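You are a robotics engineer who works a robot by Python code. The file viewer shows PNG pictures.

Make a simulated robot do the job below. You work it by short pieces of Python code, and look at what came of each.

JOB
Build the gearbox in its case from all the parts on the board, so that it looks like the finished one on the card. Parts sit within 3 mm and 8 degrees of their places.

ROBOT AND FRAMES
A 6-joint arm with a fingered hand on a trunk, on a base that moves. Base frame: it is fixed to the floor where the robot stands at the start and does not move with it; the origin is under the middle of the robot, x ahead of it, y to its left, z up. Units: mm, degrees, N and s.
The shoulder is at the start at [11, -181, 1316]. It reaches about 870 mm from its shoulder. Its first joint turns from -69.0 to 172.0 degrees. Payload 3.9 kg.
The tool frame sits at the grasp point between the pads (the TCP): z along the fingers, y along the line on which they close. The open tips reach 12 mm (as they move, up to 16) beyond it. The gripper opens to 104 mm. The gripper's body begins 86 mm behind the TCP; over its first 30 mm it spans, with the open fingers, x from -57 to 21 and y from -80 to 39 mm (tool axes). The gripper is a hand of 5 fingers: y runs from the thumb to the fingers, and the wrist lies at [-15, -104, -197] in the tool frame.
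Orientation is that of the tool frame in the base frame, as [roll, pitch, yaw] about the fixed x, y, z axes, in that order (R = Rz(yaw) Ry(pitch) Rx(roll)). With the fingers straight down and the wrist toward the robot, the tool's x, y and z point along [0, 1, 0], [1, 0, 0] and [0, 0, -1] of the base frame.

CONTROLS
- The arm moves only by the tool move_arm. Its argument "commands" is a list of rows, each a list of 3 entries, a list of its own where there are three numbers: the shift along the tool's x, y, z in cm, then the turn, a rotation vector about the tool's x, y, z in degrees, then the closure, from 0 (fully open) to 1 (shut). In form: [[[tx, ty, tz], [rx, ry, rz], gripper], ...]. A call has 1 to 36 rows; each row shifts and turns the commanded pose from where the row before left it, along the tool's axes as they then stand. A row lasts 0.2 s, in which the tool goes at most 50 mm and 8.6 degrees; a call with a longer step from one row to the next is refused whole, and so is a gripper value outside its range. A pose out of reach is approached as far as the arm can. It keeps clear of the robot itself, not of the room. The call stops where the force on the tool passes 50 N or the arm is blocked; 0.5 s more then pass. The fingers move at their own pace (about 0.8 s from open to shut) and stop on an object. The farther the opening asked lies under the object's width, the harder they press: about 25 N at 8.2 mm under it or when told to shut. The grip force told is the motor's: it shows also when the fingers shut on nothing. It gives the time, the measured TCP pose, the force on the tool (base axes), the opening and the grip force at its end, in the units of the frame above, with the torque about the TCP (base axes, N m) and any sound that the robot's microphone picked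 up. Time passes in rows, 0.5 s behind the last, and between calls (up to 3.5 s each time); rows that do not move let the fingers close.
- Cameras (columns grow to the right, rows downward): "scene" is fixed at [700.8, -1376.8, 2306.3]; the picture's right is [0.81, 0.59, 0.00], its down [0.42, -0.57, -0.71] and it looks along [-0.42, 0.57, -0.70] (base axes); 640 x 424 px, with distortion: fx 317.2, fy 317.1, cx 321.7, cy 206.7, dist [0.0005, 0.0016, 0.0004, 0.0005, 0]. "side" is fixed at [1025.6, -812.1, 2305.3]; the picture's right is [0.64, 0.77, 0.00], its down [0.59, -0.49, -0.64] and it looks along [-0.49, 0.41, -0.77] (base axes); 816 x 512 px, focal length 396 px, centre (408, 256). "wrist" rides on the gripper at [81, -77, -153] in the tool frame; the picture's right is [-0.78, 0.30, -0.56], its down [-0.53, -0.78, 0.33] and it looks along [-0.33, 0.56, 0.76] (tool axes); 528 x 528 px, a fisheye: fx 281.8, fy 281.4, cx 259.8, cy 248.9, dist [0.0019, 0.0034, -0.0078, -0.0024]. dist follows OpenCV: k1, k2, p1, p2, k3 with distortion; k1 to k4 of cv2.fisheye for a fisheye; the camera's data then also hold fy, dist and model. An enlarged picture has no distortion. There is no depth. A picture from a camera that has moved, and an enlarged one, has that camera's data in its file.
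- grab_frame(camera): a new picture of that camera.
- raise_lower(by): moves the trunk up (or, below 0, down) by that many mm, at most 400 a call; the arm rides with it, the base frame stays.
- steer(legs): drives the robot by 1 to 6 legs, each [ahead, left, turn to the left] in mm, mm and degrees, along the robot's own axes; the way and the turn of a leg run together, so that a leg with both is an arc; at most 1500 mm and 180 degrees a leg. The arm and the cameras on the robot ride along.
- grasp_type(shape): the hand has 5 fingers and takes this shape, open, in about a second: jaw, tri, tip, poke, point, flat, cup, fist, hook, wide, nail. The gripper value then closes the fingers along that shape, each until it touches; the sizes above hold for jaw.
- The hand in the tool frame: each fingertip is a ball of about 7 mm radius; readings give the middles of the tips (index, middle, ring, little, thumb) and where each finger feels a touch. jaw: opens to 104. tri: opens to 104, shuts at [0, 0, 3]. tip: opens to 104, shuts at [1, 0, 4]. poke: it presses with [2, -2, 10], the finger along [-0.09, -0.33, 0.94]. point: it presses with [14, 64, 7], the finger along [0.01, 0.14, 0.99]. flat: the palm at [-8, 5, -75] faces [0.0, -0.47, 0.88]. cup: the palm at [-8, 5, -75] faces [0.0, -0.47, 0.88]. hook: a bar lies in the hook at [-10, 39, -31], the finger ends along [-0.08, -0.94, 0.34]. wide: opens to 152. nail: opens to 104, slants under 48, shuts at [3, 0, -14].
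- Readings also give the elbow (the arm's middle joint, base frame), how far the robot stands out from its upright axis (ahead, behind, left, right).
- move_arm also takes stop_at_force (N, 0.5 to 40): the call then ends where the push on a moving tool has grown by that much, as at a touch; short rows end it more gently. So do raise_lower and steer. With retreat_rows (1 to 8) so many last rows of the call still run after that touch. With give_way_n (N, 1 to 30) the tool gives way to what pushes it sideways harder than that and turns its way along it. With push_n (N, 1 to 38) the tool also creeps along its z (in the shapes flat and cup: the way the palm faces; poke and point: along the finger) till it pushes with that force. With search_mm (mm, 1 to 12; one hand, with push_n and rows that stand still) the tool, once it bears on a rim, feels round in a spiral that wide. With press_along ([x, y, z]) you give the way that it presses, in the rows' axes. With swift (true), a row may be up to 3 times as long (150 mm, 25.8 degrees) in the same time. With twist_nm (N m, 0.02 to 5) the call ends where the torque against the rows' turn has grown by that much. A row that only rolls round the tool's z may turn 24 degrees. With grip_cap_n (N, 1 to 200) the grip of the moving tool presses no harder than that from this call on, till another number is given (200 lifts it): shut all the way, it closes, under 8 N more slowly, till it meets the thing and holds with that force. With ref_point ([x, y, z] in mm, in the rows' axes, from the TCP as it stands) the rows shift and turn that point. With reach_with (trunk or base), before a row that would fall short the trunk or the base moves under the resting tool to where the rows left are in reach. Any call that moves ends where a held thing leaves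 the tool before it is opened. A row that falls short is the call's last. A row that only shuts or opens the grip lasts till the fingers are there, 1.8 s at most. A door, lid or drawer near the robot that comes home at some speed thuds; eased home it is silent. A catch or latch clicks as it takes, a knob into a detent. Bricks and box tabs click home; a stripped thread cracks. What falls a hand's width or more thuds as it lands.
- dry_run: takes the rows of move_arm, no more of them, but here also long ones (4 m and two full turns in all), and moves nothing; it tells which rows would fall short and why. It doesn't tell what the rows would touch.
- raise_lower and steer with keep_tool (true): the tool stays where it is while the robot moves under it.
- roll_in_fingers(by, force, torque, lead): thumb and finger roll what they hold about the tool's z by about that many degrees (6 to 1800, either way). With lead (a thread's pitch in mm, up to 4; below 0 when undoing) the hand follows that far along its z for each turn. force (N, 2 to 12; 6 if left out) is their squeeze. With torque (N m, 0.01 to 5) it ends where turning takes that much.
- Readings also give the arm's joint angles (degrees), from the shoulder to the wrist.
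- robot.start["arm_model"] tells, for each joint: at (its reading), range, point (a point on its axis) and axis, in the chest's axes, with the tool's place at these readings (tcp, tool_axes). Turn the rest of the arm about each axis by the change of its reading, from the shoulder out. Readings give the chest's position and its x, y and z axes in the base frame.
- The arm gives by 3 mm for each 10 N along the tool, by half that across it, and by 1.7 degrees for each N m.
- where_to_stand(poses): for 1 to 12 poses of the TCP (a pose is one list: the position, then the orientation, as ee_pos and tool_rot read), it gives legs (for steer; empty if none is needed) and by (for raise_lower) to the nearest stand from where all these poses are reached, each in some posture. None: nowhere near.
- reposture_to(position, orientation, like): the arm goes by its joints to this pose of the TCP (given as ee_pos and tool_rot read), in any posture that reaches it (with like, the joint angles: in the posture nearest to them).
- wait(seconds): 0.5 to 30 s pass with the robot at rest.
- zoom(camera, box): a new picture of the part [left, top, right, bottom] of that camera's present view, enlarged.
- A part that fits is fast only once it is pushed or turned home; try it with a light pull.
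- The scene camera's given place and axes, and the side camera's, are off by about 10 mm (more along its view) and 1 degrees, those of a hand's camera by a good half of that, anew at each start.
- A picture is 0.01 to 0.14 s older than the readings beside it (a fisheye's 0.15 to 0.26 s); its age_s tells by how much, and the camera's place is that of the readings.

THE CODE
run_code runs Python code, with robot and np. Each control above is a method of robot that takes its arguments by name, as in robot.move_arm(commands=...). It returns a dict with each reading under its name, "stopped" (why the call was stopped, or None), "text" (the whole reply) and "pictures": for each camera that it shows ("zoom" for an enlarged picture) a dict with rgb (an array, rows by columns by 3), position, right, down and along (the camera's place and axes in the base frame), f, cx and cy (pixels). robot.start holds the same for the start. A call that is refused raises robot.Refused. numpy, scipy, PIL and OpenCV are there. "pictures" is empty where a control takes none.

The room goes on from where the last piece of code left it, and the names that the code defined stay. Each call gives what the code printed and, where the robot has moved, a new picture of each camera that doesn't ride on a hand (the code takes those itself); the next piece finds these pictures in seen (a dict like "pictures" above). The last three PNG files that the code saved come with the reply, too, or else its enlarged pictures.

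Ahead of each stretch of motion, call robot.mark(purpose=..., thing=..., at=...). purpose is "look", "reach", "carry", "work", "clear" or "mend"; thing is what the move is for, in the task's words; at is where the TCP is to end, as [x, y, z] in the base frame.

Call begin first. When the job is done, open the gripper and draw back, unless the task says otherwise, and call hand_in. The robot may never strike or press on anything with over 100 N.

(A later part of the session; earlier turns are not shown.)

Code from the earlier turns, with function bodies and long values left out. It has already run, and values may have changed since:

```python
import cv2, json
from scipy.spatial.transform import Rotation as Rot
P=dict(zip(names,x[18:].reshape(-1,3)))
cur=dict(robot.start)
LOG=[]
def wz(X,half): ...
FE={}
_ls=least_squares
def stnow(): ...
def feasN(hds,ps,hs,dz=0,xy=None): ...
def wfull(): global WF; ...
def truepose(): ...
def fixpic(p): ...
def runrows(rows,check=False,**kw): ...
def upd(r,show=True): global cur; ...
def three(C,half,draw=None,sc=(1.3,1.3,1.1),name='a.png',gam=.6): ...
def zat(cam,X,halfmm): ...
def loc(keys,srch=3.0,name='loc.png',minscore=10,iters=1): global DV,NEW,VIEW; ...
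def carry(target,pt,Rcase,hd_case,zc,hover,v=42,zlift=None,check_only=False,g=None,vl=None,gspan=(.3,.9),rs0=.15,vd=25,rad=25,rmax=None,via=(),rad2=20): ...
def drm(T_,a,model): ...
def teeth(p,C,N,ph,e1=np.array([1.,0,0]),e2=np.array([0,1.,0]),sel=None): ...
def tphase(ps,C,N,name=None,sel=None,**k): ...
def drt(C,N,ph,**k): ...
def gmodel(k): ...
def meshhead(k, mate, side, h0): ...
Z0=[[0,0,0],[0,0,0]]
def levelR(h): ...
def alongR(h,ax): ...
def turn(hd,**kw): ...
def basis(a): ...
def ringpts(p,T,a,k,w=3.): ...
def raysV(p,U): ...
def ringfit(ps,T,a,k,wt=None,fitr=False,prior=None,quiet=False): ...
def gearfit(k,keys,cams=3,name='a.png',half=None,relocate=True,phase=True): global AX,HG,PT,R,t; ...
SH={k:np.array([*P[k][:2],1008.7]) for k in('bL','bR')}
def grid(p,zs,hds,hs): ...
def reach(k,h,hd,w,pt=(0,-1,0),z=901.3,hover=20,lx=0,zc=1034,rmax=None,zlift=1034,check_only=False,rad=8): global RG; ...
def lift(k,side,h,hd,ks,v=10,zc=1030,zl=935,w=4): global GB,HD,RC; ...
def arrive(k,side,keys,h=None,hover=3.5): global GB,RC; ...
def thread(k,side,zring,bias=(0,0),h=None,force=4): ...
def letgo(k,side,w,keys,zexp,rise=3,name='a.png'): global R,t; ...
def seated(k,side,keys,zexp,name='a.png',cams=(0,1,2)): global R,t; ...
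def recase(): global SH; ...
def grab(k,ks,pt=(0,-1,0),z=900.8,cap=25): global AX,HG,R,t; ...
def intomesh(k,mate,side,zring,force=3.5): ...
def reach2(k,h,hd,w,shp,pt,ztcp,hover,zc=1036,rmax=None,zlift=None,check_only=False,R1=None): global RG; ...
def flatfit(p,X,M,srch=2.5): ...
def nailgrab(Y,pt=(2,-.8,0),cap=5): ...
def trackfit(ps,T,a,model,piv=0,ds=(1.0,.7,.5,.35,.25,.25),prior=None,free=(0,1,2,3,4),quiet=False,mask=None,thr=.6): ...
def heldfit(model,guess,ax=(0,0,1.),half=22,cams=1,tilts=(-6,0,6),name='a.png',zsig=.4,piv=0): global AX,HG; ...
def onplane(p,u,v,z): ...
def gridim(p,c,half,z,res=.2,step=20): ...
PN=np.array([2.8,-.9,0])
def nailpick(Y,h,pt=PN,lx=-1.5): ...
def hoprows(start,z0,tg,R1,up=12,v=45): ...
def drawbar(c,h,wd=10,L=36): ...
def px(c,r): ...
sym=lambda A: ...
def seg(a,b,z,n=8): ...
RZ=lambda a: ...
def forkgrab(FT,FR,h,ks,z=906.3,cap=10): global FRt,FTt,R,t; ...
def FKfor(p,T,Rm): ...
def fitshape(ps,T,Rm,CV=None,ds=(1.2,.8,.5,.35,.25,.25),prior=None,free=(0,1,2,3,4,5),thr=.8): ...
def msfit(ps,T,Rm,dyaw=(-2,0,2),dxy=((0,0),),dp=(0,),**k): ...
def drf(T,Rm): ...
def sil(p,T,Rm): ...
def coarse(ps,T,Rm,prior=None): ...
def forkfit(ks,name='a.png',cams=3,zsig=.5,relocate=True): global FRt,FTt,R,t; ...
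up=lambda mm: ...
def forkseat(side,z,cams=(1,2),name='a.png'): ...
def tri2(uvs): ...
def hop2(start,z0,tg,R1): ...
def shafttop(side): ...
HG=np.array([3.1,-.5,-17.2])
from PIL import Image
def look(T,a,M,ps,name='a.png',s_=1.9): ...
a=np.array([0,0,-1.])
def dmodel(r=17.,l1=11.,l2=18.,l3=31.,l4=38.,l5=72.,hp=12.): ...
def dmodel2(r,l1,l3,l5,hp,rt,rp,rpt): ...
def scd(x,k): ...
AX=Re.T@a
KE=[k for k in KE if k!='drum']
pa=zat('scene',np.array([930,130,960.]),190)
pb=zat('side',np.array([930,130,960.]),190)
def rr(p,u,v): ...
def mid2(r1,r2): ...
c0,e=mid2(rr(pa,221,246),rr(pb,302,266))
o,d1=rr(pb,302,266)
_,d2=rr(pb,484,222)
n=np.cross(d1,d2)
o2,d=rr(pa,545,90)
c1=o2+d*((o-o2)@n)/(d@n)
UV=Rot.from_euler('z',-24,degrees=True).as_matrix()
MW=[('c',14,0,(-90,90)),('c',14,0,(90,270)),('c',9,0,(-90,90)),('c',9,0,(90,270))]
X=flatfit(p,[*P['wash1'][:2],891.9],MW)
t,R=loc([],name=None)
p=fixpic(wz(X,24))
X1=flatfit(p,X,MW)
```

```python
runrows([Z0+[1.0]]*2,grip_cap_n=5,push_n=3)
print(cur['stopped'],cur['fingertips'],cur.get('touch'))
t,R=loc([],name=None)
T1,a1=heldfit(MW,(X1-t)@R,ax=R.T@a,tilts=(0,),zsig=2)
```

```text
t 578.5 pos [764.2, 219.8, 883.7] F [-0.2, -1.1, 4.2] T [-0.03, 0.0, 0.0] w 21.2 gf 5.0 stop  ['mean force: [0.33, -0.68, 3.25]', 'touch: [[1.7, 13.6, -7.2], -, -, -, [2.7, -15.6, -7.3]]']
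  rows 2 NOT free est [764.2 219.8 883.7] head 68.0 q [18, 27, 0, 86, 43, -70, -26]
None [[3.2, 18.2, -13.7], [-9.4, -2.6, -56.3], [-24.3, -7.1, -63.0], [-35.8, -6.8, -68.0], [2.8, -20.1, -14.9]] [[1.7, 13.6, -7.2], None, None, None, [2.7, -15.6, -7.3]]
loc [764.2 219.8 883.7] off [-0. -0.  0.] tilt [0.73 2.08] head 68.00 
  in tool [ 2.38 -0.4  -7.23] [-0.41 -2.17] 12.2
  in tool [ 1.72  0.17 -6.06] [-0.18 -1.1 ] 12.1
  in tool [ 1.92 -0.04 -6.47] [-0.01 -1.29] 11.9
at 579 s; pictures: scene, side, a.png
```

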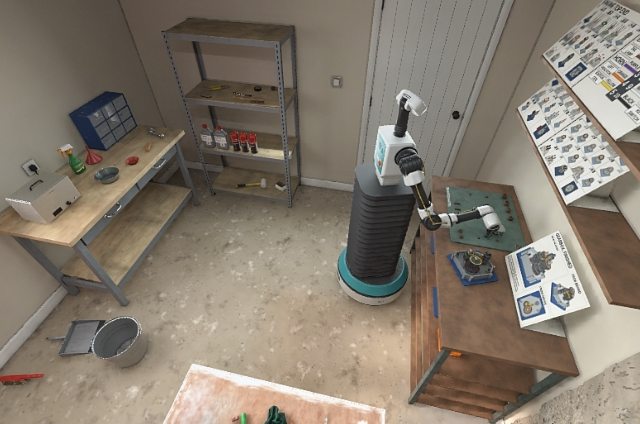

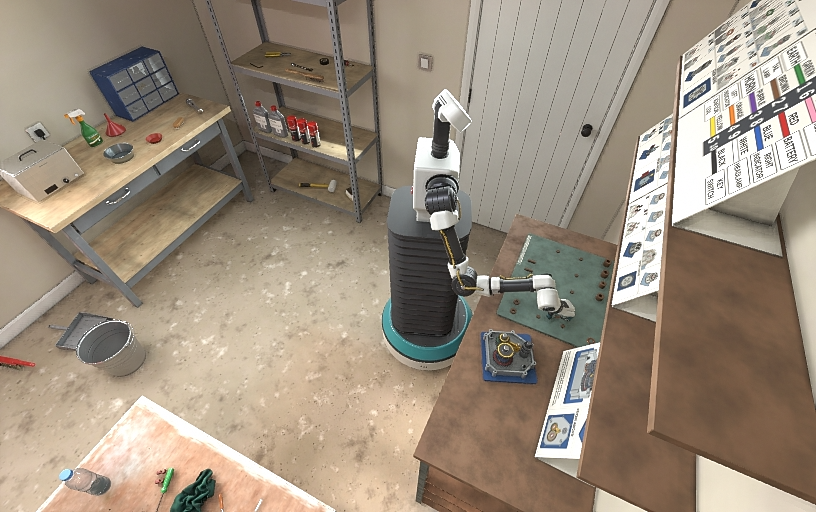

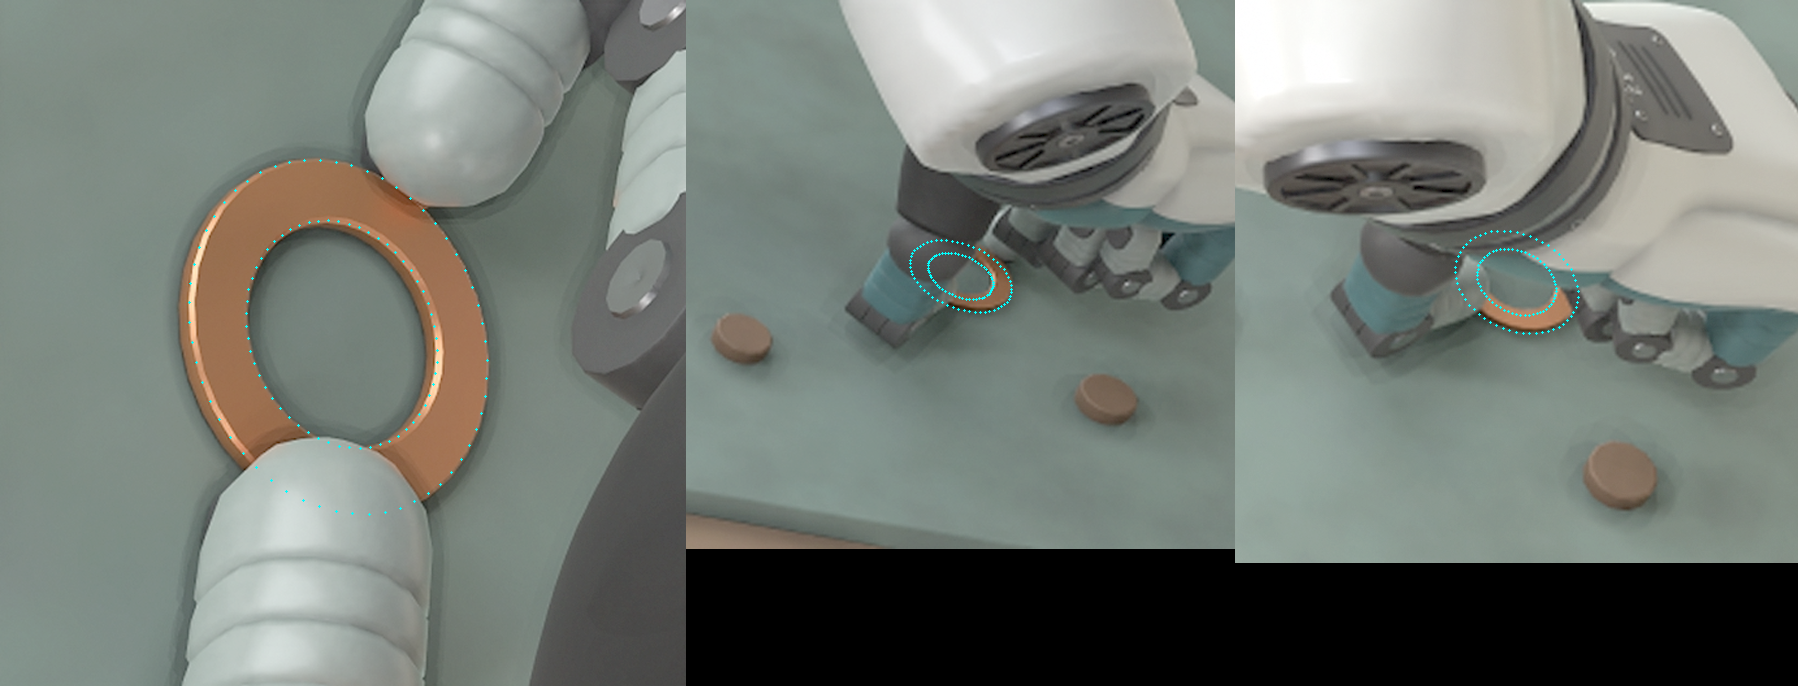

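```python
robot.mark(purpose='carry',thing='copper washer',at=[717.5,-81,992])
hg0=HG.copy()
runrows([[up(8),[0,0,0],1.0]]*2+[Z0+[1.0]]*2)
print(cur['stopped'],cur['fingertips'],cur.get('touch'))
t,R=loc([],name=None)
T1,a1=heldfit(MW,[2.4,-.6,-7.8],ax=AX,tilts=(-6,0,6),zsig=2)
```

```text
t 579.4 pos [763.7, 220.8, 899.3] F [-0.3, 0.4, -0.9] T [-0.04, 0.0, -0.02] w 20.5 gf 4.5 stop  ['mean force: [-0.19, 0.06, 0.3]', 'touch: [[1.8, 13.0, -7.6], -, -, -, [3.9, -14.6, -6.0]]']
  rows 4 free est [764.2 219.8 899.7] head 68.0 q [18, 28, 0, 89, 43, -71, -24]
None [[3.3, 17.3, -13.0], [-9.1, -3.3, -57.6], [-25.8, -4.9, -63.8], [-37.1, -6.9, -69.3], [3.6, -20.0, -13.7]] [[1.8, 13.0, -7.6], None, None, None, [3.9, -14.6, -6.0]]
loc [763.7 220.8 899.3] off [-0. -0.  0.] tilt [0.73 2.08] head 68.00 
  in tool [ 2.98 -1.36 -8.09] [ 0.71 -1.09] 10.3
  in tool [ 1.74  0.07 -5.69] [ 0.44 -0.79] 10.2
  in tool [ 2.21 -0.5  -6.61] [ 0.9  -0.46] 10.2
at 579 s; pictures: scene, side, a.png
```

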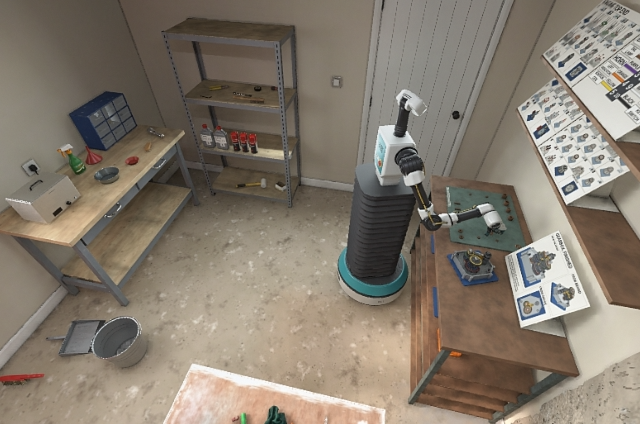

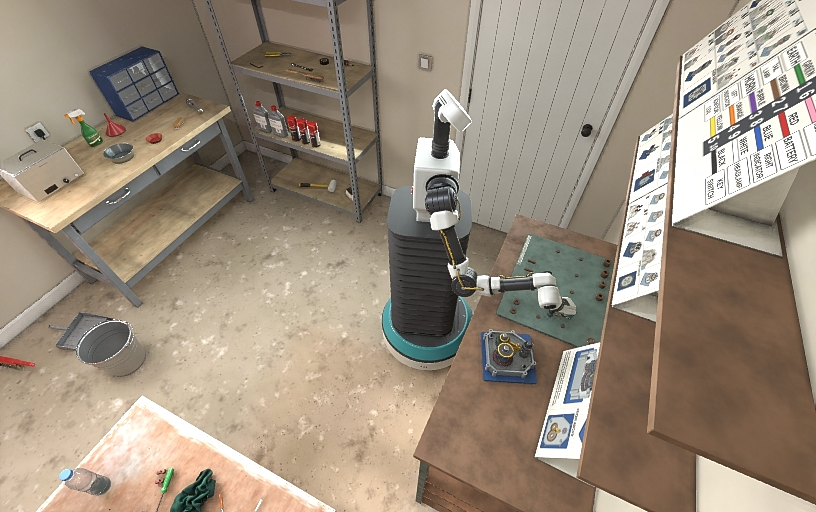

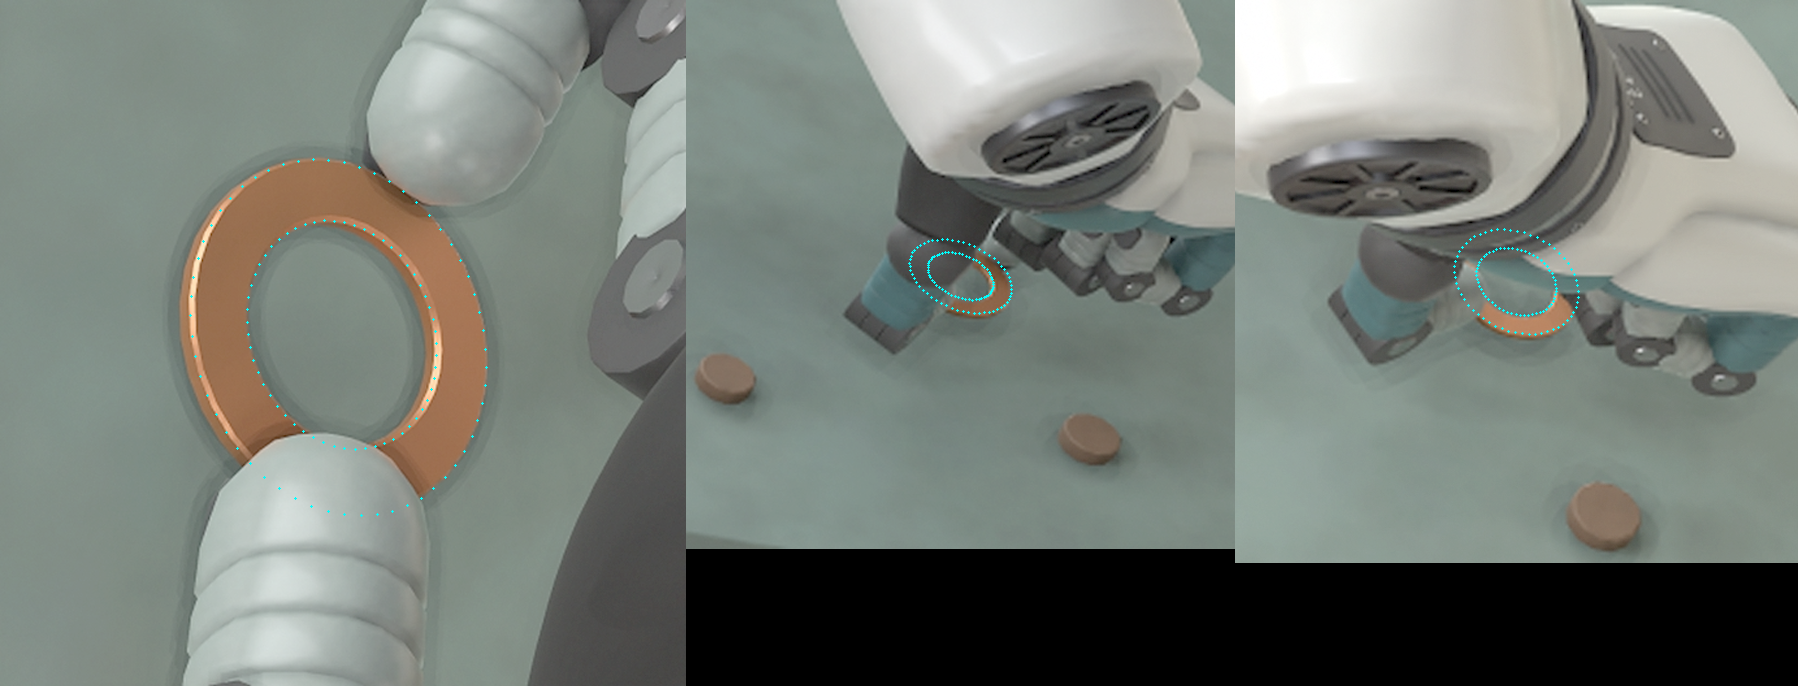

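```python
Cw=t+R@np.array([2.4,-.6,-7.3])
pA=fixpic(wz(Cw,20)); XA=flatfit(pA,Cw,MW,srch=1.5)
upd(robot.wait(seconds=1.5)); t,R=loc([],name=None)
pB=fixpic(wz(Cw,20)); XB=flatfit(pB,Cw,MW,srch=1.5); print((XB-XA)@R,cur['fingertips'],cur.get('touch'))
A_,B_=pA['rgb'],pB['rgb']; Image.fromarray(np.hstack([A_,B_,np.clip(128+3*(B_.astype(int)-A_),0,255).astype(np.uint8)])).save('a.png')
```

```text
fit top [760.78 220.75 906.58] tilt [0. 0.] score 13.4
t 580.9 pos [763.9, 220.7, 899.3] F [-0.3, -0.2, -0.3] T [0.0, 0.03, -0.02] w 20.5 gf 4.7 stop  ['mean force: [-0.01, -0.14, -0.12]', 'touch: [[1.8, 13.9, -6.7], -, -, -, [4.1, -14.1, -7.3]]']
loc [763.9 220.7 899.3] off [-0. -0.  0.] tilt [0.75 1.85] head 67.90 
fit top [760.98 220.69 906.58] tilt [0. 0.] score 13.5
[-0.21  0.02  0.  ] [[3.3, 17.3, -13.0], [-9.1, -3.3, -57.6], [-25.8, -4.9, -63.8], [-37.1, -6.9, -69.3], [3.6, -20.0, -13.7]] [[1.8, 13.9, -6.7], None, None, None, [4.1, -14.1, -7.3]]
at 581 s; pictures: scene, side, a.png
```

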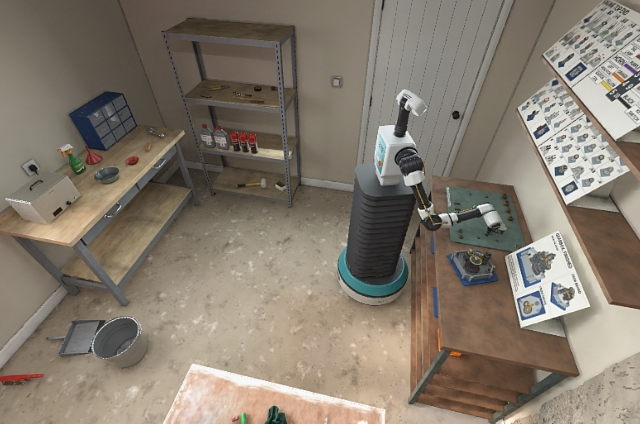

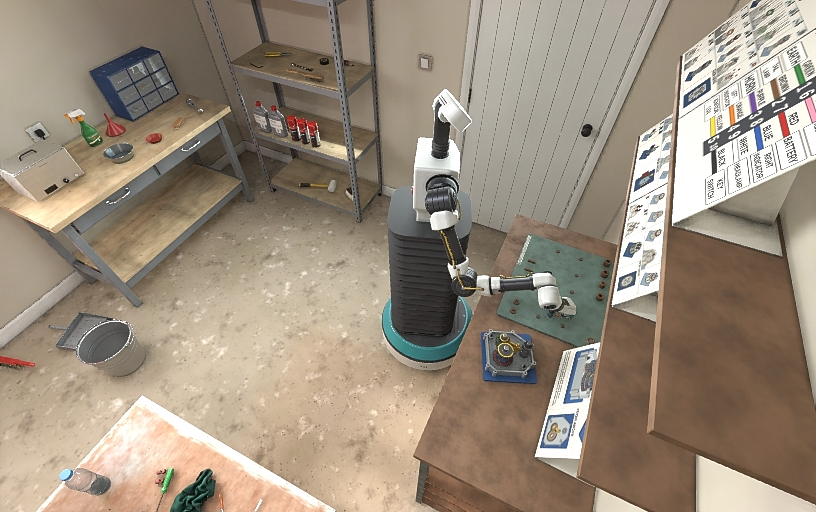

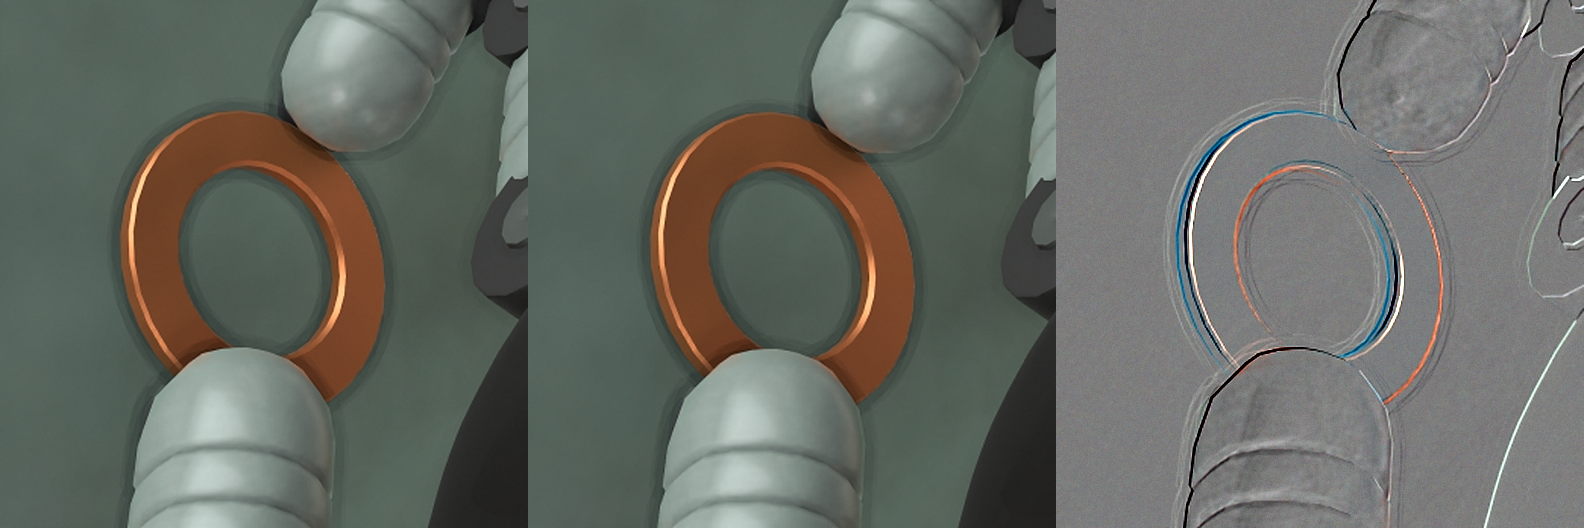

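```python
HG=np.array([2.3,-.6,-7.5]); AX=np.array([.01,-.018,1.]); AX/=np.linalg.norm(AX); GB=HG+1.5*AX
carry(SH['bL'],GB,levelR(48),21,1016,3.5,v=24,zlift=940,vl=8,vd=8,check_only=True)
carry(SH['bL'],GB,levelR(48),21,1016,3.5,v=24,zlift=940,vl=8,vd=8)
print(cur['fingertips'],cur.get('touch'))
t,R=loc(KE,srch=4,iters=2)
T1,a1=heldfit(MW,HG,ax=AX,tilts=(0,),cams=1,zsig=.4)
print('washer off',T1-SH['bL'])
S1=shafttop('bL')
```

```text
up [ 743.81  162.82 1016.  ] head 71 margins [41, 39, 35, 29, 24, 21] [22]
  up [ 743.81  162.82 1016.  ] head 71 margins [41, 39, 35, 29, 24, 21] [22]
t 582.8 pos [747.3, 174.4, 1001.5] F [-0.5, -0.4, 0.6] T [0.0, 0.01, 0.0] w 5.1 gf 0.1 stop stopped in row 7: the held thing left the tool; the commanded pose is  ['heard: thud']
  rows 7 NOT free est [ 747.3  174.4 1001.5] q [14, 45, 0, 107, 57, -78, -12]
Traceback (most recent call last):
  File "code285", line 3, in <module>
    carry(SH['bL'],GB,levelR(48),21,1016,3.5,v=24,zlift=940,vl=8,vd=8)
    ~~~~~^^^^^^^^^^^^^^^^^^^^^^^^^^^^^^^^^^^^^^^^^^^^^^^^^^^^^^^^^^^^^
  File "code112", line 11, in carry
    go(W,Rz@Rcase,g,rspan=(rs0,1),gspan=gspan,v=v,v0=vl or 6,rad=rad,far=True,rest=0); ok()
                                                                                       ~~^^
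  File "code70", line 3, in ok
    if cur['stopped']: raise RuntimeError('stopped: '+cur['stopped'])
                       ^^^^^^^^^^^^^^^^^^^^^^^^^^^^^^^^^^^^^^^^^^^^^^
RuntimeError: stopped: stopped in row 7: the held thing left the tool; the commanded pose is now the measured one
at 583 s; pictures: scene, side
```

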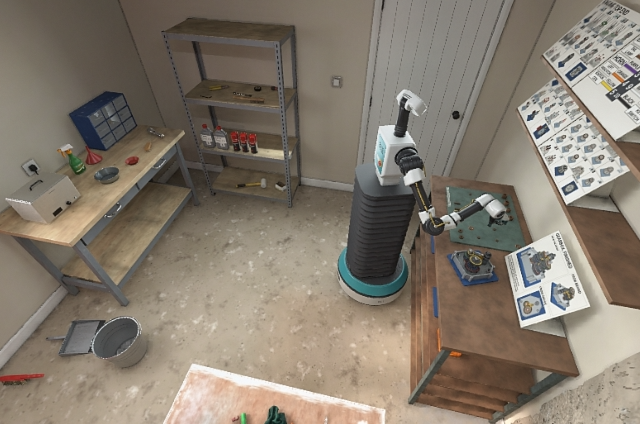

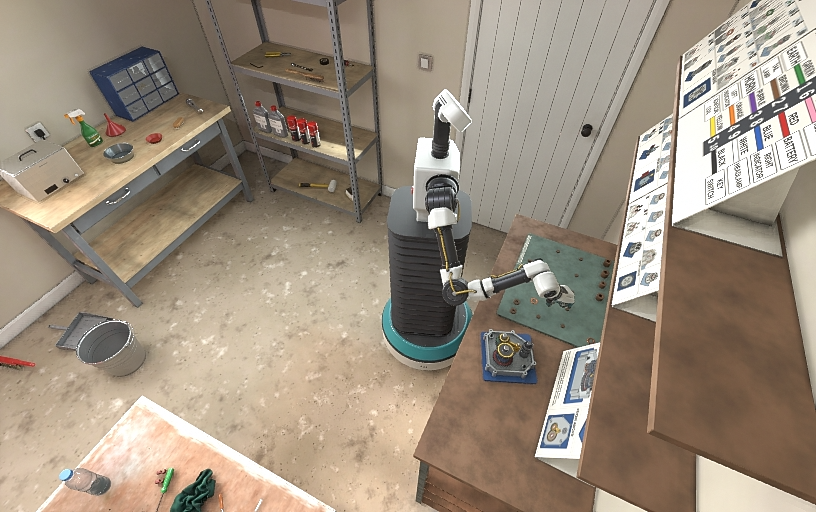

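```python
z=robot.zoom(camera='side',box=[495,235,625,365])['pictures']['zoom']['rgb']; Image.fromarray(z).save('b.png')
z=robot.zoom(camera='scene',box=[435,180,545,270])['pictures']['zoom']['rgb']; Image.fromarray(z).save('a.png')
Image.fromarray(robot.grab_frame(camera='wrist')['pictures']['wrist']['rgb']).save('c.png')
print(cur['text'])
```

```text
time_s: 582.8
ee_pos: [747.3, 174.4, 1001.5]
tool_rot: [178.6, 0.4, 160.7]
wrist_force: [-0.5, -0.4, 0.6]
torque: [0.0, 0.01, 0.0]
gripper_width: 5.1
grasp_force: 0.1
shape: nail
fingertips: [[4.8, 6.2, -12.7], [-8.3, -3.5, -46.5], [-24.2, -7.7, -55.1], [-36.3, -8.4, -60.4], [2.8, -12.0, -15.4]]
joint angles: [13.9, 45.3, 0.0, 106.8, 57.4, -77.5, -12.3]
elbow: [499.1, -128.0, 1093.0]
joints allow a turn about the tool's z of: [120.0, -60.0]
trunk travel left (down, up): [-417.0, 40.0]
robot x, y, heading: [135.9, 104.3, 44.2]
stands out: [535.0, 326.0, 285.0, 494.0]
chest position: [119.2, 82.9, 1313.9]
chest axes: [[0.7145, 0.6996, -0.0062], [-0.6996, 0.7145, 0.0032], [0.0066, 0.002, 1.0]]
heard: thud
stopped in row 7: the held thing left the tool; the commanded pose is now the measured one
at 583 s; pictures: b.png, a.png, c.png
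```

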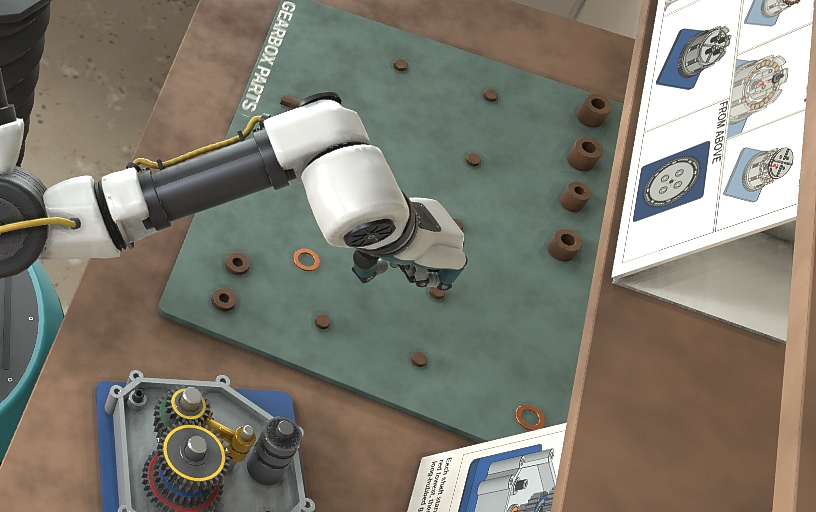

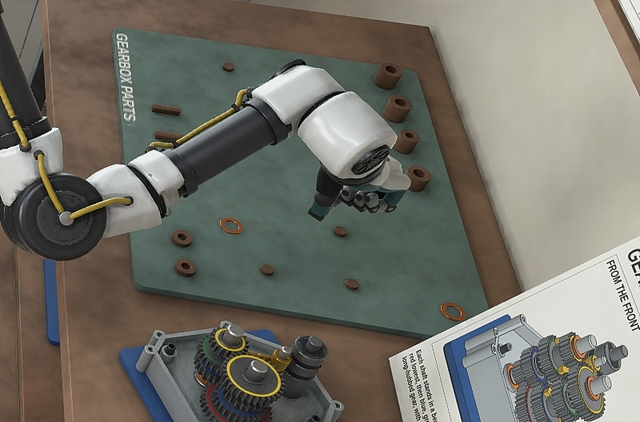

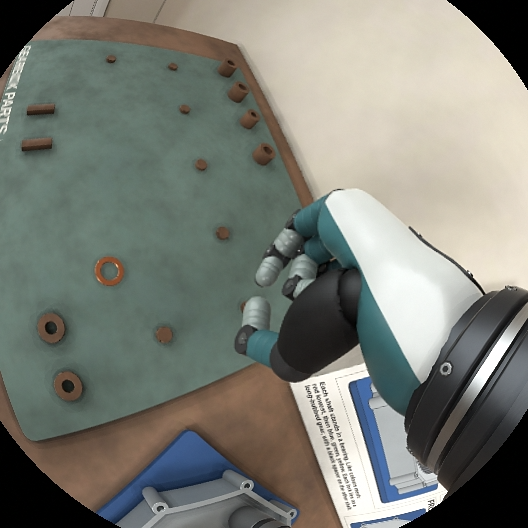

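```python
t,R=loc([],name=None)
ps_=robot.zoom(camera='side',box=[495,235,625,365])['pictures']['zoom']
pz=zat('side',np.array([655,205,891.]),70); im=pz['rgb'].astype(int); m=(im[...,0]>im[...,1]+55)&(im[...,0]>140)
vv,uu=np.nonzero(m); o,d=raysV(pz,np.c_[uu,vv].astype(float)); Q=o+d*((891.9-o[2])/d[:,2])[:,None]; X0=np.median(Q,0); print(X0,len(Q))
X0=flatfit(pz,[*X0[:2],891.9],MW,srch=4); X0=flatfit(zat('scene',X0,25),X0,MW,srch=2); P['wash1']=np.array([*X0[:2],891.3])
three(X0,30,drm(X0,a,MW))
hs=[50,60,70,80,90,100,110,120]
grid(P['wash1'],[884,900],[16,20,22,24,26,28,32,36,40,44],hs)
grid(P['bL'],[988,1016],[20,22,24,26,28,30,32,36,40,44],hs)
```

```text
loc [ 747.3  174.4 1001.5] off [-0. -0.  0.] tilt [0.84 1.19] head 70.71 
[657.29 202.82 891.9 ] 3794
fit top [657.16 202.89 891.9 ] tilt [0. 0.] score 16.8
fit top [657.32 203.27 891.9 ] tilt [0. 0.] score 15.4
        50   60   70   80   90  100  110  120
  16     .    .    .  -18   -9   -2    3    9
  20     .    .    .  -19  -10   -5    1    7
  22     .    .    .  -18  -10   -5    0    6
  24     .    .    .  -16  -10   -5    0    5
  26     .    .    .  -13   -8   -3    0    5
  28     .    .  -16  -10   -5   -1    2    6
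  32     .  -13   -6   -1    1    4    7    8
  36    -9   -2    4    9   12   14   15   10
  40     2    9   16   21   25   24   19   13
  44    15   23   30   34   35   30   24   18
        50   60   70   80   90  100  110  120
  20    25   25   26   19   12    4    .    .
  22    18   19   20   23   15    7    0    .
  24    10   11   14   17   19   10    2    .
  26    -1    2    6   11   16   14    5    .
  28     .    .   -3    3    9   14    9    0
  30     .    .    .   -6    2    8   13    3
  32     .    .    .    .   -7    1    8    7
  36     .    .    .    .    .    .   -7    1
  40     .    .    .    .    .    .    .    .
  44     .    .    .    .    .    .    .    .
at 583 s; pictures: a.png
```

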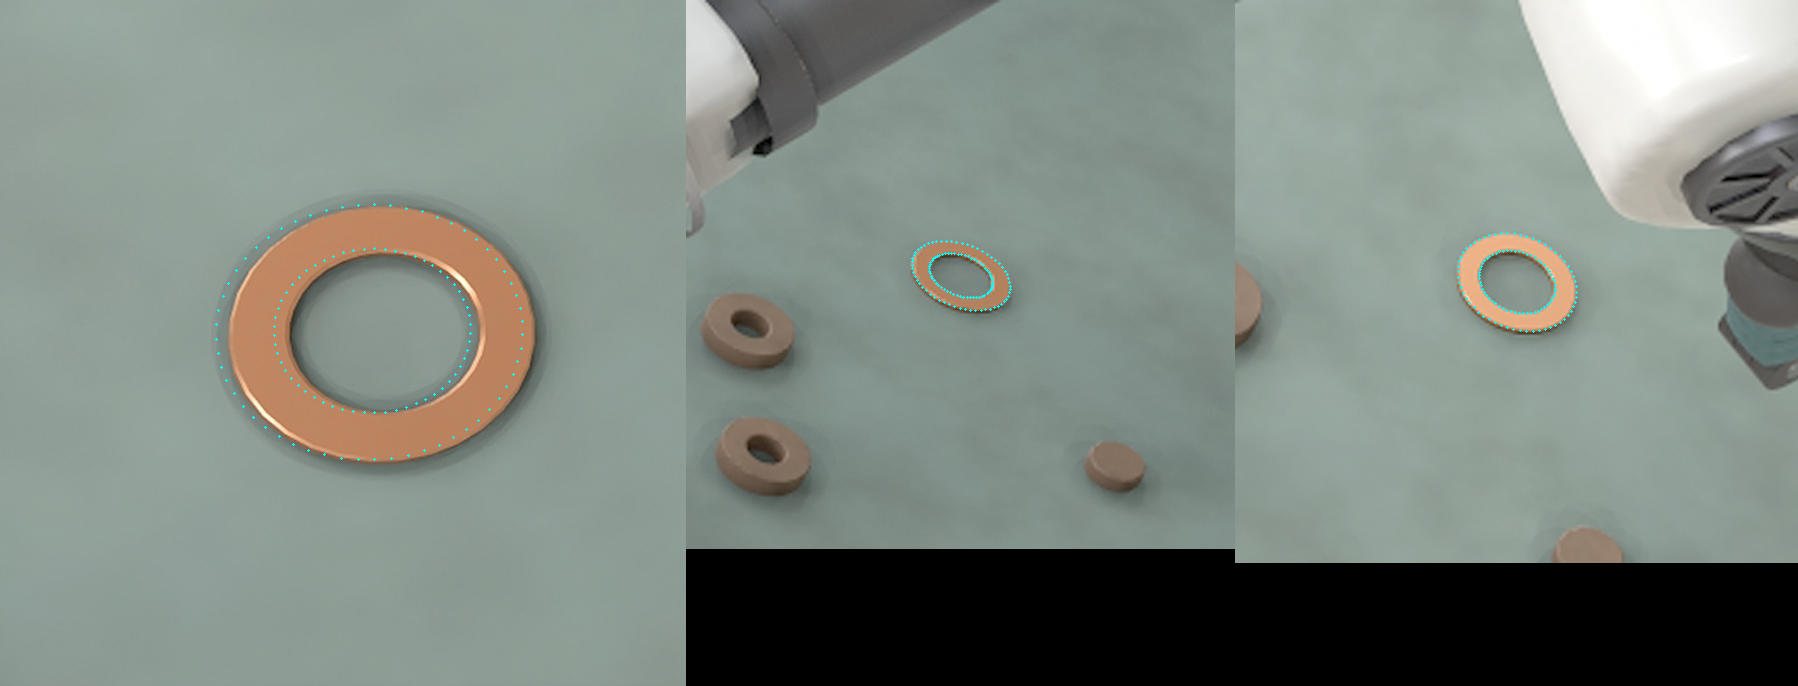

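```python
print([(j['range']) for j in robot.start['arm_model']['joints']] if 'joints' in robot.start['arm_model'] else robot.start['arm_model'])
print(stnow())
for pz_,h in(([657,203,884],80),([715,-80,990],60),([920,226,884],35)):
    for hd in (24,32,40,48):
        m,q=feasN([hd],[pz_],[h]); print(pz_,h,hd,m.round(),q.round())
```

```text
{'at': [-36.33, 131.96, 0.0, 143.94, 17.52, -44.22, 120.35], 'range': [[-66.0, 170.0], [-23.0, 147.0], [0.0, 0.0], [2.0, 144.0], [-164.0, 164.0], [-115.0, 115.0], [-172.0, 172.0]], 'point': [[39.4, -107.6, 1.4], [39.4, -177.3, 1.6], [78.7, -250.9, 55.3], [194.4, -422.9, 163.0], [235.8, -377.9, 82.0], [310.0, -223.2, -47.8], [343.4, -223.4, -91.5]], 'axis': [[0.0, -1.0, 0.0031], [-0.8059, 0.0018, 0.592], [0.0, 0.0, 0.0], [0.4402, 0.6705, 0.5972], [0.1544, 0.5987, -0.786], [0.686, 0.5075, 0.5214], [0.6065, -0.0031, -0.795]], 'slides': [False, False, False, False, False, False, False], 'tcp': [415.6, -209.0, -244.4], 'tool_axes': [[-0.0002, 1.0, -0.0041], [1.0, 0.0002, 0.0059], [0.0059, -0.0041, -1.0]]}
(135.9, 104.3, 44.2, -2.599999999999909)
[657, 203, 884] 80 24 [-16.] [[ 22.  -3.   0.  90.  27. -89. -50.]]
[657, 203, 884] 80 32 [-2.] [[ 16.   8.   0.  98.  34. -87. -42.]]
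[657, 203, 884] 80 40 [22.] [[  8.  20.   0. 105.  42. -80. -32.]]
[657, 203, 884] 80 48 [33.] [[ -4.  36.   0. 111.  50. -68. -21.]]
[715, -80, 990] 60 24 [15.] [[  7.  57.   0. 105.  74. -70. -24.]]
[715, -80, 990] 60 32 [-99.] [[-24.  92.   0. 110.  93. -31. -14.]]
[715, -80, 990] 60 40 [-99.] [[-31.  94.   0. 119.  88. -23.  -3.]]
[715, -80, 990] 60 48 [-99.] [[-17.  72.   0. 119.  81. -57.  -1.]]
[920, 226, 884] 35 24 [-99.] [[ 66.  -0.   0.  10.   8. -39. -14.]]
[920, 226, 884] 35 32 [-99.] [[ 65.   7.   0.  10.  13. -39. -16.]]
[920, 226, 884] 35 40 [-99.] [[ 58.  16.   0.  22.  17. -44. -14.]]
[920, 226, 884] 35 48 [23.] [[ 46.  25.   0.  38.  23. -50.  -9.]]
at 583 s; pictures: none, as the robot has not moved
```

```python
import itertools,time
def scan(A_,B_,xys,hds,dzs,hs):
    out=[]
    for xy in xys:
        for dz in dzs:
            I=[(hd,h) for hd in hds for h in hs]; res=[]
            for pnt in (A_,B_):
                m,q=feasN([i[0] for i in I],[pnt]*len(I),[i[1] for i in I],dz=dz,xy=xy); res.append(m.reshape(len(hds),len(hs)))
            M=np.minimum(res[0],res[1]); i,j=np.unravel_index(M.argmax(),M.shape); M2=np.minimum(res[0].max(1),res[1].max(1)); i2=M2.argmax()
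            out.append((round(M[i,j]),round(M2[i2]),tuple(np.round(xy).tolist()),dz,hds[i],hs[j],hds[i2],hs[res[0][i2].argmax()],hs[res[1][i2].argmax()]))
    return sorted(out,key=lambda o:-o[0])
t0=time.time(); c=np.array([135.9,104.3]); eu,ev=UV[0,:2],UV[1,:2]
xys=[tuple(c+eu*du+ev*dv) for du in(-80,-40,0) for dv in(-160,-80,0,80)]
o=scan([657,203,884],[715.5,-80.5,1000],xys,list(range(0,60,4)),(0,-100),[40,60,80,100,120])
for x_ in o[:12]: print(x_)
print(time.time()-t0)
```

```text
(20, 27, (30.0, 145.0), 0, 28, 80, 24, 100, 60)
(17, 22, (128.0, -74.0), 0, 44, 120, 40, 120, 40)
(17, 23, (63.0, 72.0), 0, 36, 100, 28, 100, 40)
(17, 21, (30.0, 145.0), -100, 28, 60, 16, 80, 40)
(15, 23, (67.0, 161.0), 0, 28, 80, 16, 100, 40)
(14, 16, (95.0, -1.0), -100, 36, 100, 28, 100, 60)
(14, 16, (63.0, 72.0), -100, 32, 80, 20, 100, 40)
(13, 14, (128.0, -74.0), -100, 40, 100, 36, 100, 80)
(13, 23, (95.0, -1.0), 0, 32, 100, 32, 120, 40)
(13, 16, (67.0, 161.0), -100, 28, 80, 24, 80, 60)
(12, 14, (103.0, 177.0), 0, 28, 100, 8, 120, 40)
(12, 12, (103.0, 177.0), -100, 24, 80, 24, 80, 80)
0.9175610542297363
at 583 s; pictures: none, as the robot has not moved
```

```python
wfull(); t,R=truepose(); Cw=t+R@np.array([3,-3,-14.])
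ps=three(Cw,26,None,gam=.5)
xys=[tuple(c+eu*du+ev*dv) for du in(-40,0,30) for dv in(-240,-160,-80,0,80)]
o=scan([920.4,225.7,884],[751.8,-114.7,1000],xys,list(range(0,80,4)),(0,-100,-200),[20,40,60,80,100])
for x_ in o[:8]: print(x_)
o=scan([920.4,225.7,884],[715.5,-80.5,1000],xys,list(range(0,80,4)),(0,-100,-200),[20,40,60,80,100])
for x_ in o[:8]: print(x_)
```

```text
(14, 14, (163.0, 117.0), -200, 20, 20, 20, 20, 20)
(11, 12, (196.0, 43.0), -200, 24, 20, 24, 40, 80)
(10, 10, (228.0, -30.0), -200, 28, 40, 28, 60, 80)
(9, 12, (228.0, -30.0), -100, 28, 40, 28, 40, 100)
(9, 9, (196.0, 43.0), -100, 24, 20, 24, 20, 20)
(8, 12, (261.0, -103.0), -200, 32, 60, 32, 60, 80)
(6, 6, (168.0, 31.0), -200, 28, 20, 32, 20, 100)
(3, 3, (261.0, -103.0), 0, 44, 20, 44, 40, 20)
(13, 13, (163.0, 117.0), -200, 20, 20, 20, 20, 20)
(9, 14, (228.0, -30.0), -200, 28, 60, 28, 60, 80)
(9, 9, (196.0, 43.0), -100, 24, 20, 24, 20, 100)
(7, 8, (201.0, -42.0), -200, 32, 40, 32, 40, 80)
(7, 12, (196.0, 43.0), -200, 24, 40, 24, 40, 80)
(5, 6, (168.0, 31.0), -200, 28, 20, 28, 20, 80)
(4, 12, (228.0, -30.0), -100, 28, 40, 28, 40, 100)
(3, 3, (201.0, -42.0), -100, 36, 20, 36, 40, 20)
at 583 s; pictures: a.png
```

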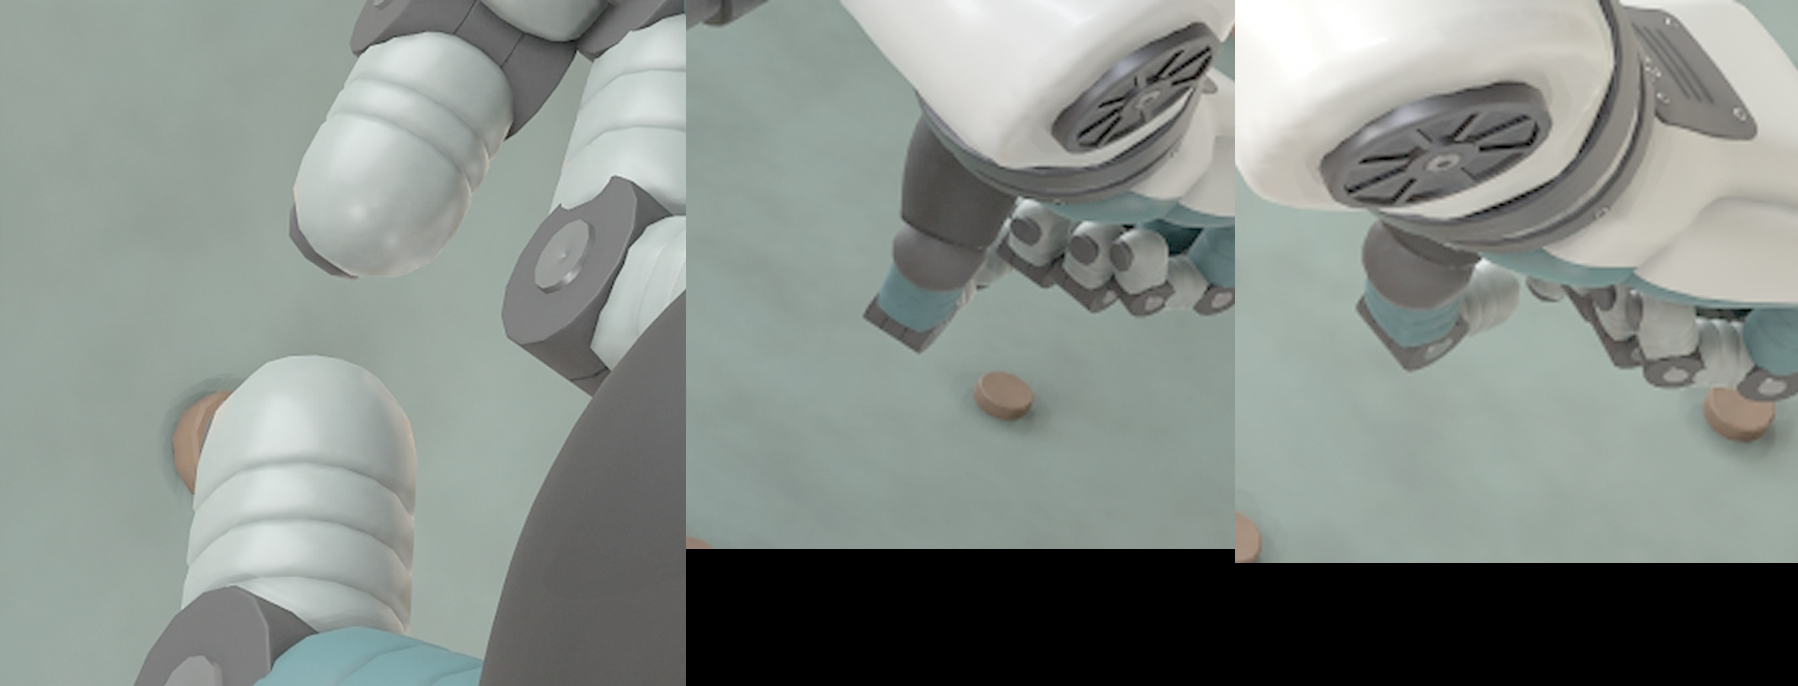

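```python
from scipy.ndimage import gaussian_filter, map_coordinates
def flow(A_,B_,mask,aff=False):
    A=gaussian_filter(A_.astype(float),(1.2,1.2,0)); B=gaussian_filter(B_.astype(float),(1.2,1.2,0)); vv,uu=np.nonzero(mask); u0,v0=uu.mean(),vv.mean()
    def res(x):
        du=x[0]+(x[2]*(uu-u0)/100+x[3]*(vv-v0)/100 if aff else 0); dv=x[1]+(x[4]*(uu-u0)/100+x[5]*(vv-v0)/100 if aff else 0)
        return np.concatenate([map_coordinates(B[...,c],[vv+dv,uu+du],order=1)-A[vv,uu,c] for c in range(3)])
    return _ls(res,np.zeros(6 if aff else 2)+.1,loss='soft_l1',f_scale=3,diff_step=None,x_scale=1.).x
def masks(im):
    im=im.astype(int); w=(im[...,0]>im[...,1]+25); f=(im.min(2)>110)&~w; k=lambda m,n:cv2.dilate(m.astype(np.uint8),np.ones((n,n),np.uint8))>0
    n,lab,st,ce=cv2.connectedComponentsWithStats(cv2.morphologyEx(f.astype(np.uint8),cv2.MORPH_OPEN,np.ones((9,9),np.uint8)))
    big_=[i for i in np.argsort(-st[:,4]) if i>0][:2]; big_.sort(key=lambda i:ce[i][1]); I,T=lab==big_[0],lab==big_[1]
    return k(w,11)&~k(I|T,41),k(I,13)&~k(w,21),k(T,13)&~k(w,21)
mw,mi,mt=masks(pA['rgb'])
sc_=pA['f']/182
for n_,m in(('washer',mw),('index',mi),('thumb',mt)): print(n_,flow(pA['rgb'],pB['rgb'],m)/sc_)
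print(flow(pA['rgb'],pB['rgb'],mw,True), sc_)
Rw=Rot.from_euler('xyz',[178,0,158],degrees=True).as_matrix()
print('image axes in tool', pA['right']@Rw if 'right' in pA else None, pA['down']@Rw)
print(type(LOG),len(LOG),LOG[-3:] if isinstance(LOG,list) else list(LOG)[:5])
```

```text
washer [0.17 0.13]
index [0.18 0.1 ]
thumb [0.07 0.09]
[ 1.83  1.35  0.01 -0.05  0.08 -0.03] 10.822527472527472
image axes in tool [-0.78  0.29 -0.56] [-0.53 -0.78  0.34]
<class 'list'> 285 [{'stopped': None, 'text': "time_s: 579.4\nee_pos: [763.7, 220.8, 899.3]\ntool_rot: [177.8, -0.1, 158.0]\nwrist_force: [-0.3, 0.4, -0.9]\nmean force: [-0.19, 0.06, 0.3]\ntorque: [-0.04, 0.0, -0.02]\ngripper_width: 20.5\ngrasp_force: 4.5\nshape: nail\nfingertips: [[3.3, 17.3, -13.0], [-9.1, -3.3, -57.6], [-25.8, -4.9, -63.8], [-37.1, -6.9, -69.3], [3.6, -20.0, -13.7]]\ntouch: [[1.8, 13.0, -7.6], -, -, -, [3.9, -14.6, -6.0]]\njoint angles: [18.5, 27.5, 0.0, 88.8, 43.1, -71.2, -24.5]\nelbow: [462.2, -44.1, 1046.3]\njoints allow a turn about the tool's z of: [170.0, -70.0]\ntrunk travel left (down, up): [-417.0, 40.0]\nrobot x, y, heading: [135.9, 104.3, 44.2]\nstands out: [585.0, 326.0, 285.0, 458.0]\nchest position: [119.4, 81.2, 1315.6]\nchest axes: [[0.7145, 0.6996, -0.0058], [-0.6996, 0.7145, 0.0031], [0.0063, 0.0019, 1.0]]", 'time_s': 579.4, 'ee_pos': [763.7, 220.8, 899.3], 'tool_rot': [177.8, -0.1, 158.0], 'wrist_force': [-0.3, 0.4, -0.9], 'mean force': [-0.19, 0.06, 0.3], 'torque': [-0.04, 0.0, -0.02], 'gripper_width': 20.5, 'grasp_force': 4.5, 'shape': 'nail', 'fingertips': [[3.3, 17.3, -13.0], [-9.1, -3.3, -57.6], [-25.8, -4.9, -63.8], [-37.1, -6.9, -69.3], [3.6, -20.0, -13.7]], 'touch': [[1.8, 13.0, -7.6], None, None, None, [3.9, -14.6, -6.0]], 'joint angles': [18.5, 27.5, 0.0, 88.8, 43.1, -71.2, -24.5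], 'elbow': [462.2, -44.1, 1046.3], "joints allow a turn about the tool's z of": [170.0, -70.0], 'trunk travel left (down, up)': [-417.0, 40.0], 'robot x, y, heading': [135.9, 104.3, 44.2], 'stands out': [585.0, 326.0, 285.0, 458.0], 'chest position': [119.4, 81.2, 1315.6], 'chest axes': [[0.7145, 0.6996, -0.0058], [-0.6996, 0.7145, 0.0031], [0.0063, 0.0019, 1.0]]}, {'stopped': None, 'text': 'time_s: 580.9\nee_pos: [763.9, 220.7, 899.3]\ntool_rot: [178.0, 0.0, 157.9]\nwrist_force: [-0.3, -0.2, -0.3]\nmean force: [-0.01, -0.14, -0.12]\ntorque: [0.0, 0.03, -0.02]\ngripper_width: 20.5\ngrasp_force: 4.7\nshape: nail\nfingertips: [[3.3, 17.3, -13.0], [-9.1, -3.3, -57.6], [-25.8, -4.9, -63.8], [-37.1, -6.9, -69.3], [3.6, -20.0, -13.7]]\ntouch: [[1.8, 13.9, -6.7], -, -, -, [4.1, -14.1, -7.3]]\njoint angles: [18.5, 27.5, 0.0, 88.8, 43.2, -71.2, -24.5]\nelbow: [462.2, -44.1, 1046.3]\ntrunk travel left (down, up): [-417.0, 40.0]\nrobot x, y, heading: [135.9, 104.3, 44.2]\nstands out: [585.0, 326.0, 285.0, 459.0]\nchest position: [118.9, 82.7, 1313.9]\nchest axes: [[0.7145, 0.6996, -0.0059], [-0.6996, 0.7145, 0.0031], [0.0064, 0.0019, 1.0]]', 'time_s': 580.9, 'ee_pos': [763.9, 220.7, 899.3], 'tool_rot': [178.0, 0.0, 157.9], 'wrist_force': [-0.3, -0.2, -0.3], 'mean force': [-0.01, -0.14, -0.12], 'torque': [0.0, 0.03, -0.02], 'gripper_width': 20.5, 'grasp_force': 4.7, 'shape': 'nail', 'fingertips': [[3.3, 17.3, -13.0], [-9.1, -3.3, -57.6], [-25.8, -4.9, -63.8], [-37.1, -6.9, -69.3], [3.6, -20.0, -13.7]], 'touch': [[1.8, 13.9, -6.7], None, None, None, [4.1, -14.1, -7.3]], 'joint angles': [18.5, 27.5, 0.0, 88.8, 43.2, -71.2, -24.5], 'elbow': [462.2, -44.1, 1046.3], 'trunk travel left (down, up)': [-417.0, 40.0], 'robot x, y, heading': [135.9, 104.3, 44.2], 'stands out': [585.0, 326.0,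 285.0, 459.0], 'chest position': [118.9, 82.7, 1313.9], 'chest axes': [[0.7145, 0.6996, -0.0059], [-0.6996, 0.7145, 0.0031], [0.0064, 0.0019, 1.0]]}, {'stopped': 'stopped in row 7: the held thing left the tool; the commanded pose is now the measured one', 'text': "time_s: 582.8\nee_pos: [747.3, 174.4, 1001.5]\ntool_rot: [178.6, 0.4, 160.7]\nwrist_force: [-0.5, -0.4, 0.6]\ntorque: [0.0, 0.01, 0.0]\ngripper_width: 5.1\ngrasp_force: 0.1\nshape: nail\nfingertips: [[4.8, 6.2, -12.7], [-8.3, -3.5, -46.5], [-24.2, -7.7, -55.1], [-36.3, -8.4, -60.4], [2.8, -12.0, -15.4]]\njoint angles: [13.9, 45.3, 0.0, 106.8, 57.4, -77.5, -12.3]\nelbow: [499.1, -128.0, 1093.0]\njoints allow a turn about the tool's z of: [120.0, -60.0]\ntrunk travel left (down, up): [-417.0, 40.0]\nrobot x, y, heading: [135.9, 104.3, 44.2]\nstands out: [535.0, 326.0, 285.0, 494.0]\nchest position: [119.2, 82.9, 1313.9]\nchest axes: [[0.7145, 0.6996, -0.0062], [-0.6996, 0.7145, 0.0032], [0.0066, 0.002, 1.0]]\nheard: thud\nstopped in row 7: the held thing left the tool; the commanded pose is now the measured one", 'time_s': 582.8, 'ee_pos': [747.3, 174.4, 1001.5], 'tool_rot': [178.6, 0.4, 160.7], 'wrist_force': [-0.5, -0.4, 0.6], 'torque': [0.0, 0.01, 0.0], 'gripper_width': 5.1, 'grasp_force': 0.1, 'shape': 'nail', 'fingertips': [[4.8, 6.2, -12.7], [-8.3, -3.5, -46.5], [-24.2, -7.7, -55.1], [-36.3, -8.4, -60.4], [2.8, -12.0, -15.4]], 'joint angles': [13.9, 45.3, 0.0, 106.8, 57.4, -77.5, -12.3], 'elbow': [499.1, -128.0, 1093.0], "joints allow a turn about the tool's z of": [120.0, -60.0], 'trunk travel left (down, up)': [-417.0, 40.0], 'robot x, y, heading': [135.9, 104.3, 44.2], 'stands out': [535.0, 326.0, 285.0, 494.0], 'chest position': [119.2, 82.9, 1313.9], 'chest axes': [[0.7145, 0.6996, -0.0062], [-0.6996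, 0.7145, 0.0032], [0.0066, 0.002, 1.0]], 'heard': 'thud', 'stopped in row 7': 'the held thing left the tool; the commanded pose is now the measured one'}]
at 583 s; pictures: none, as the robot has not moved
```

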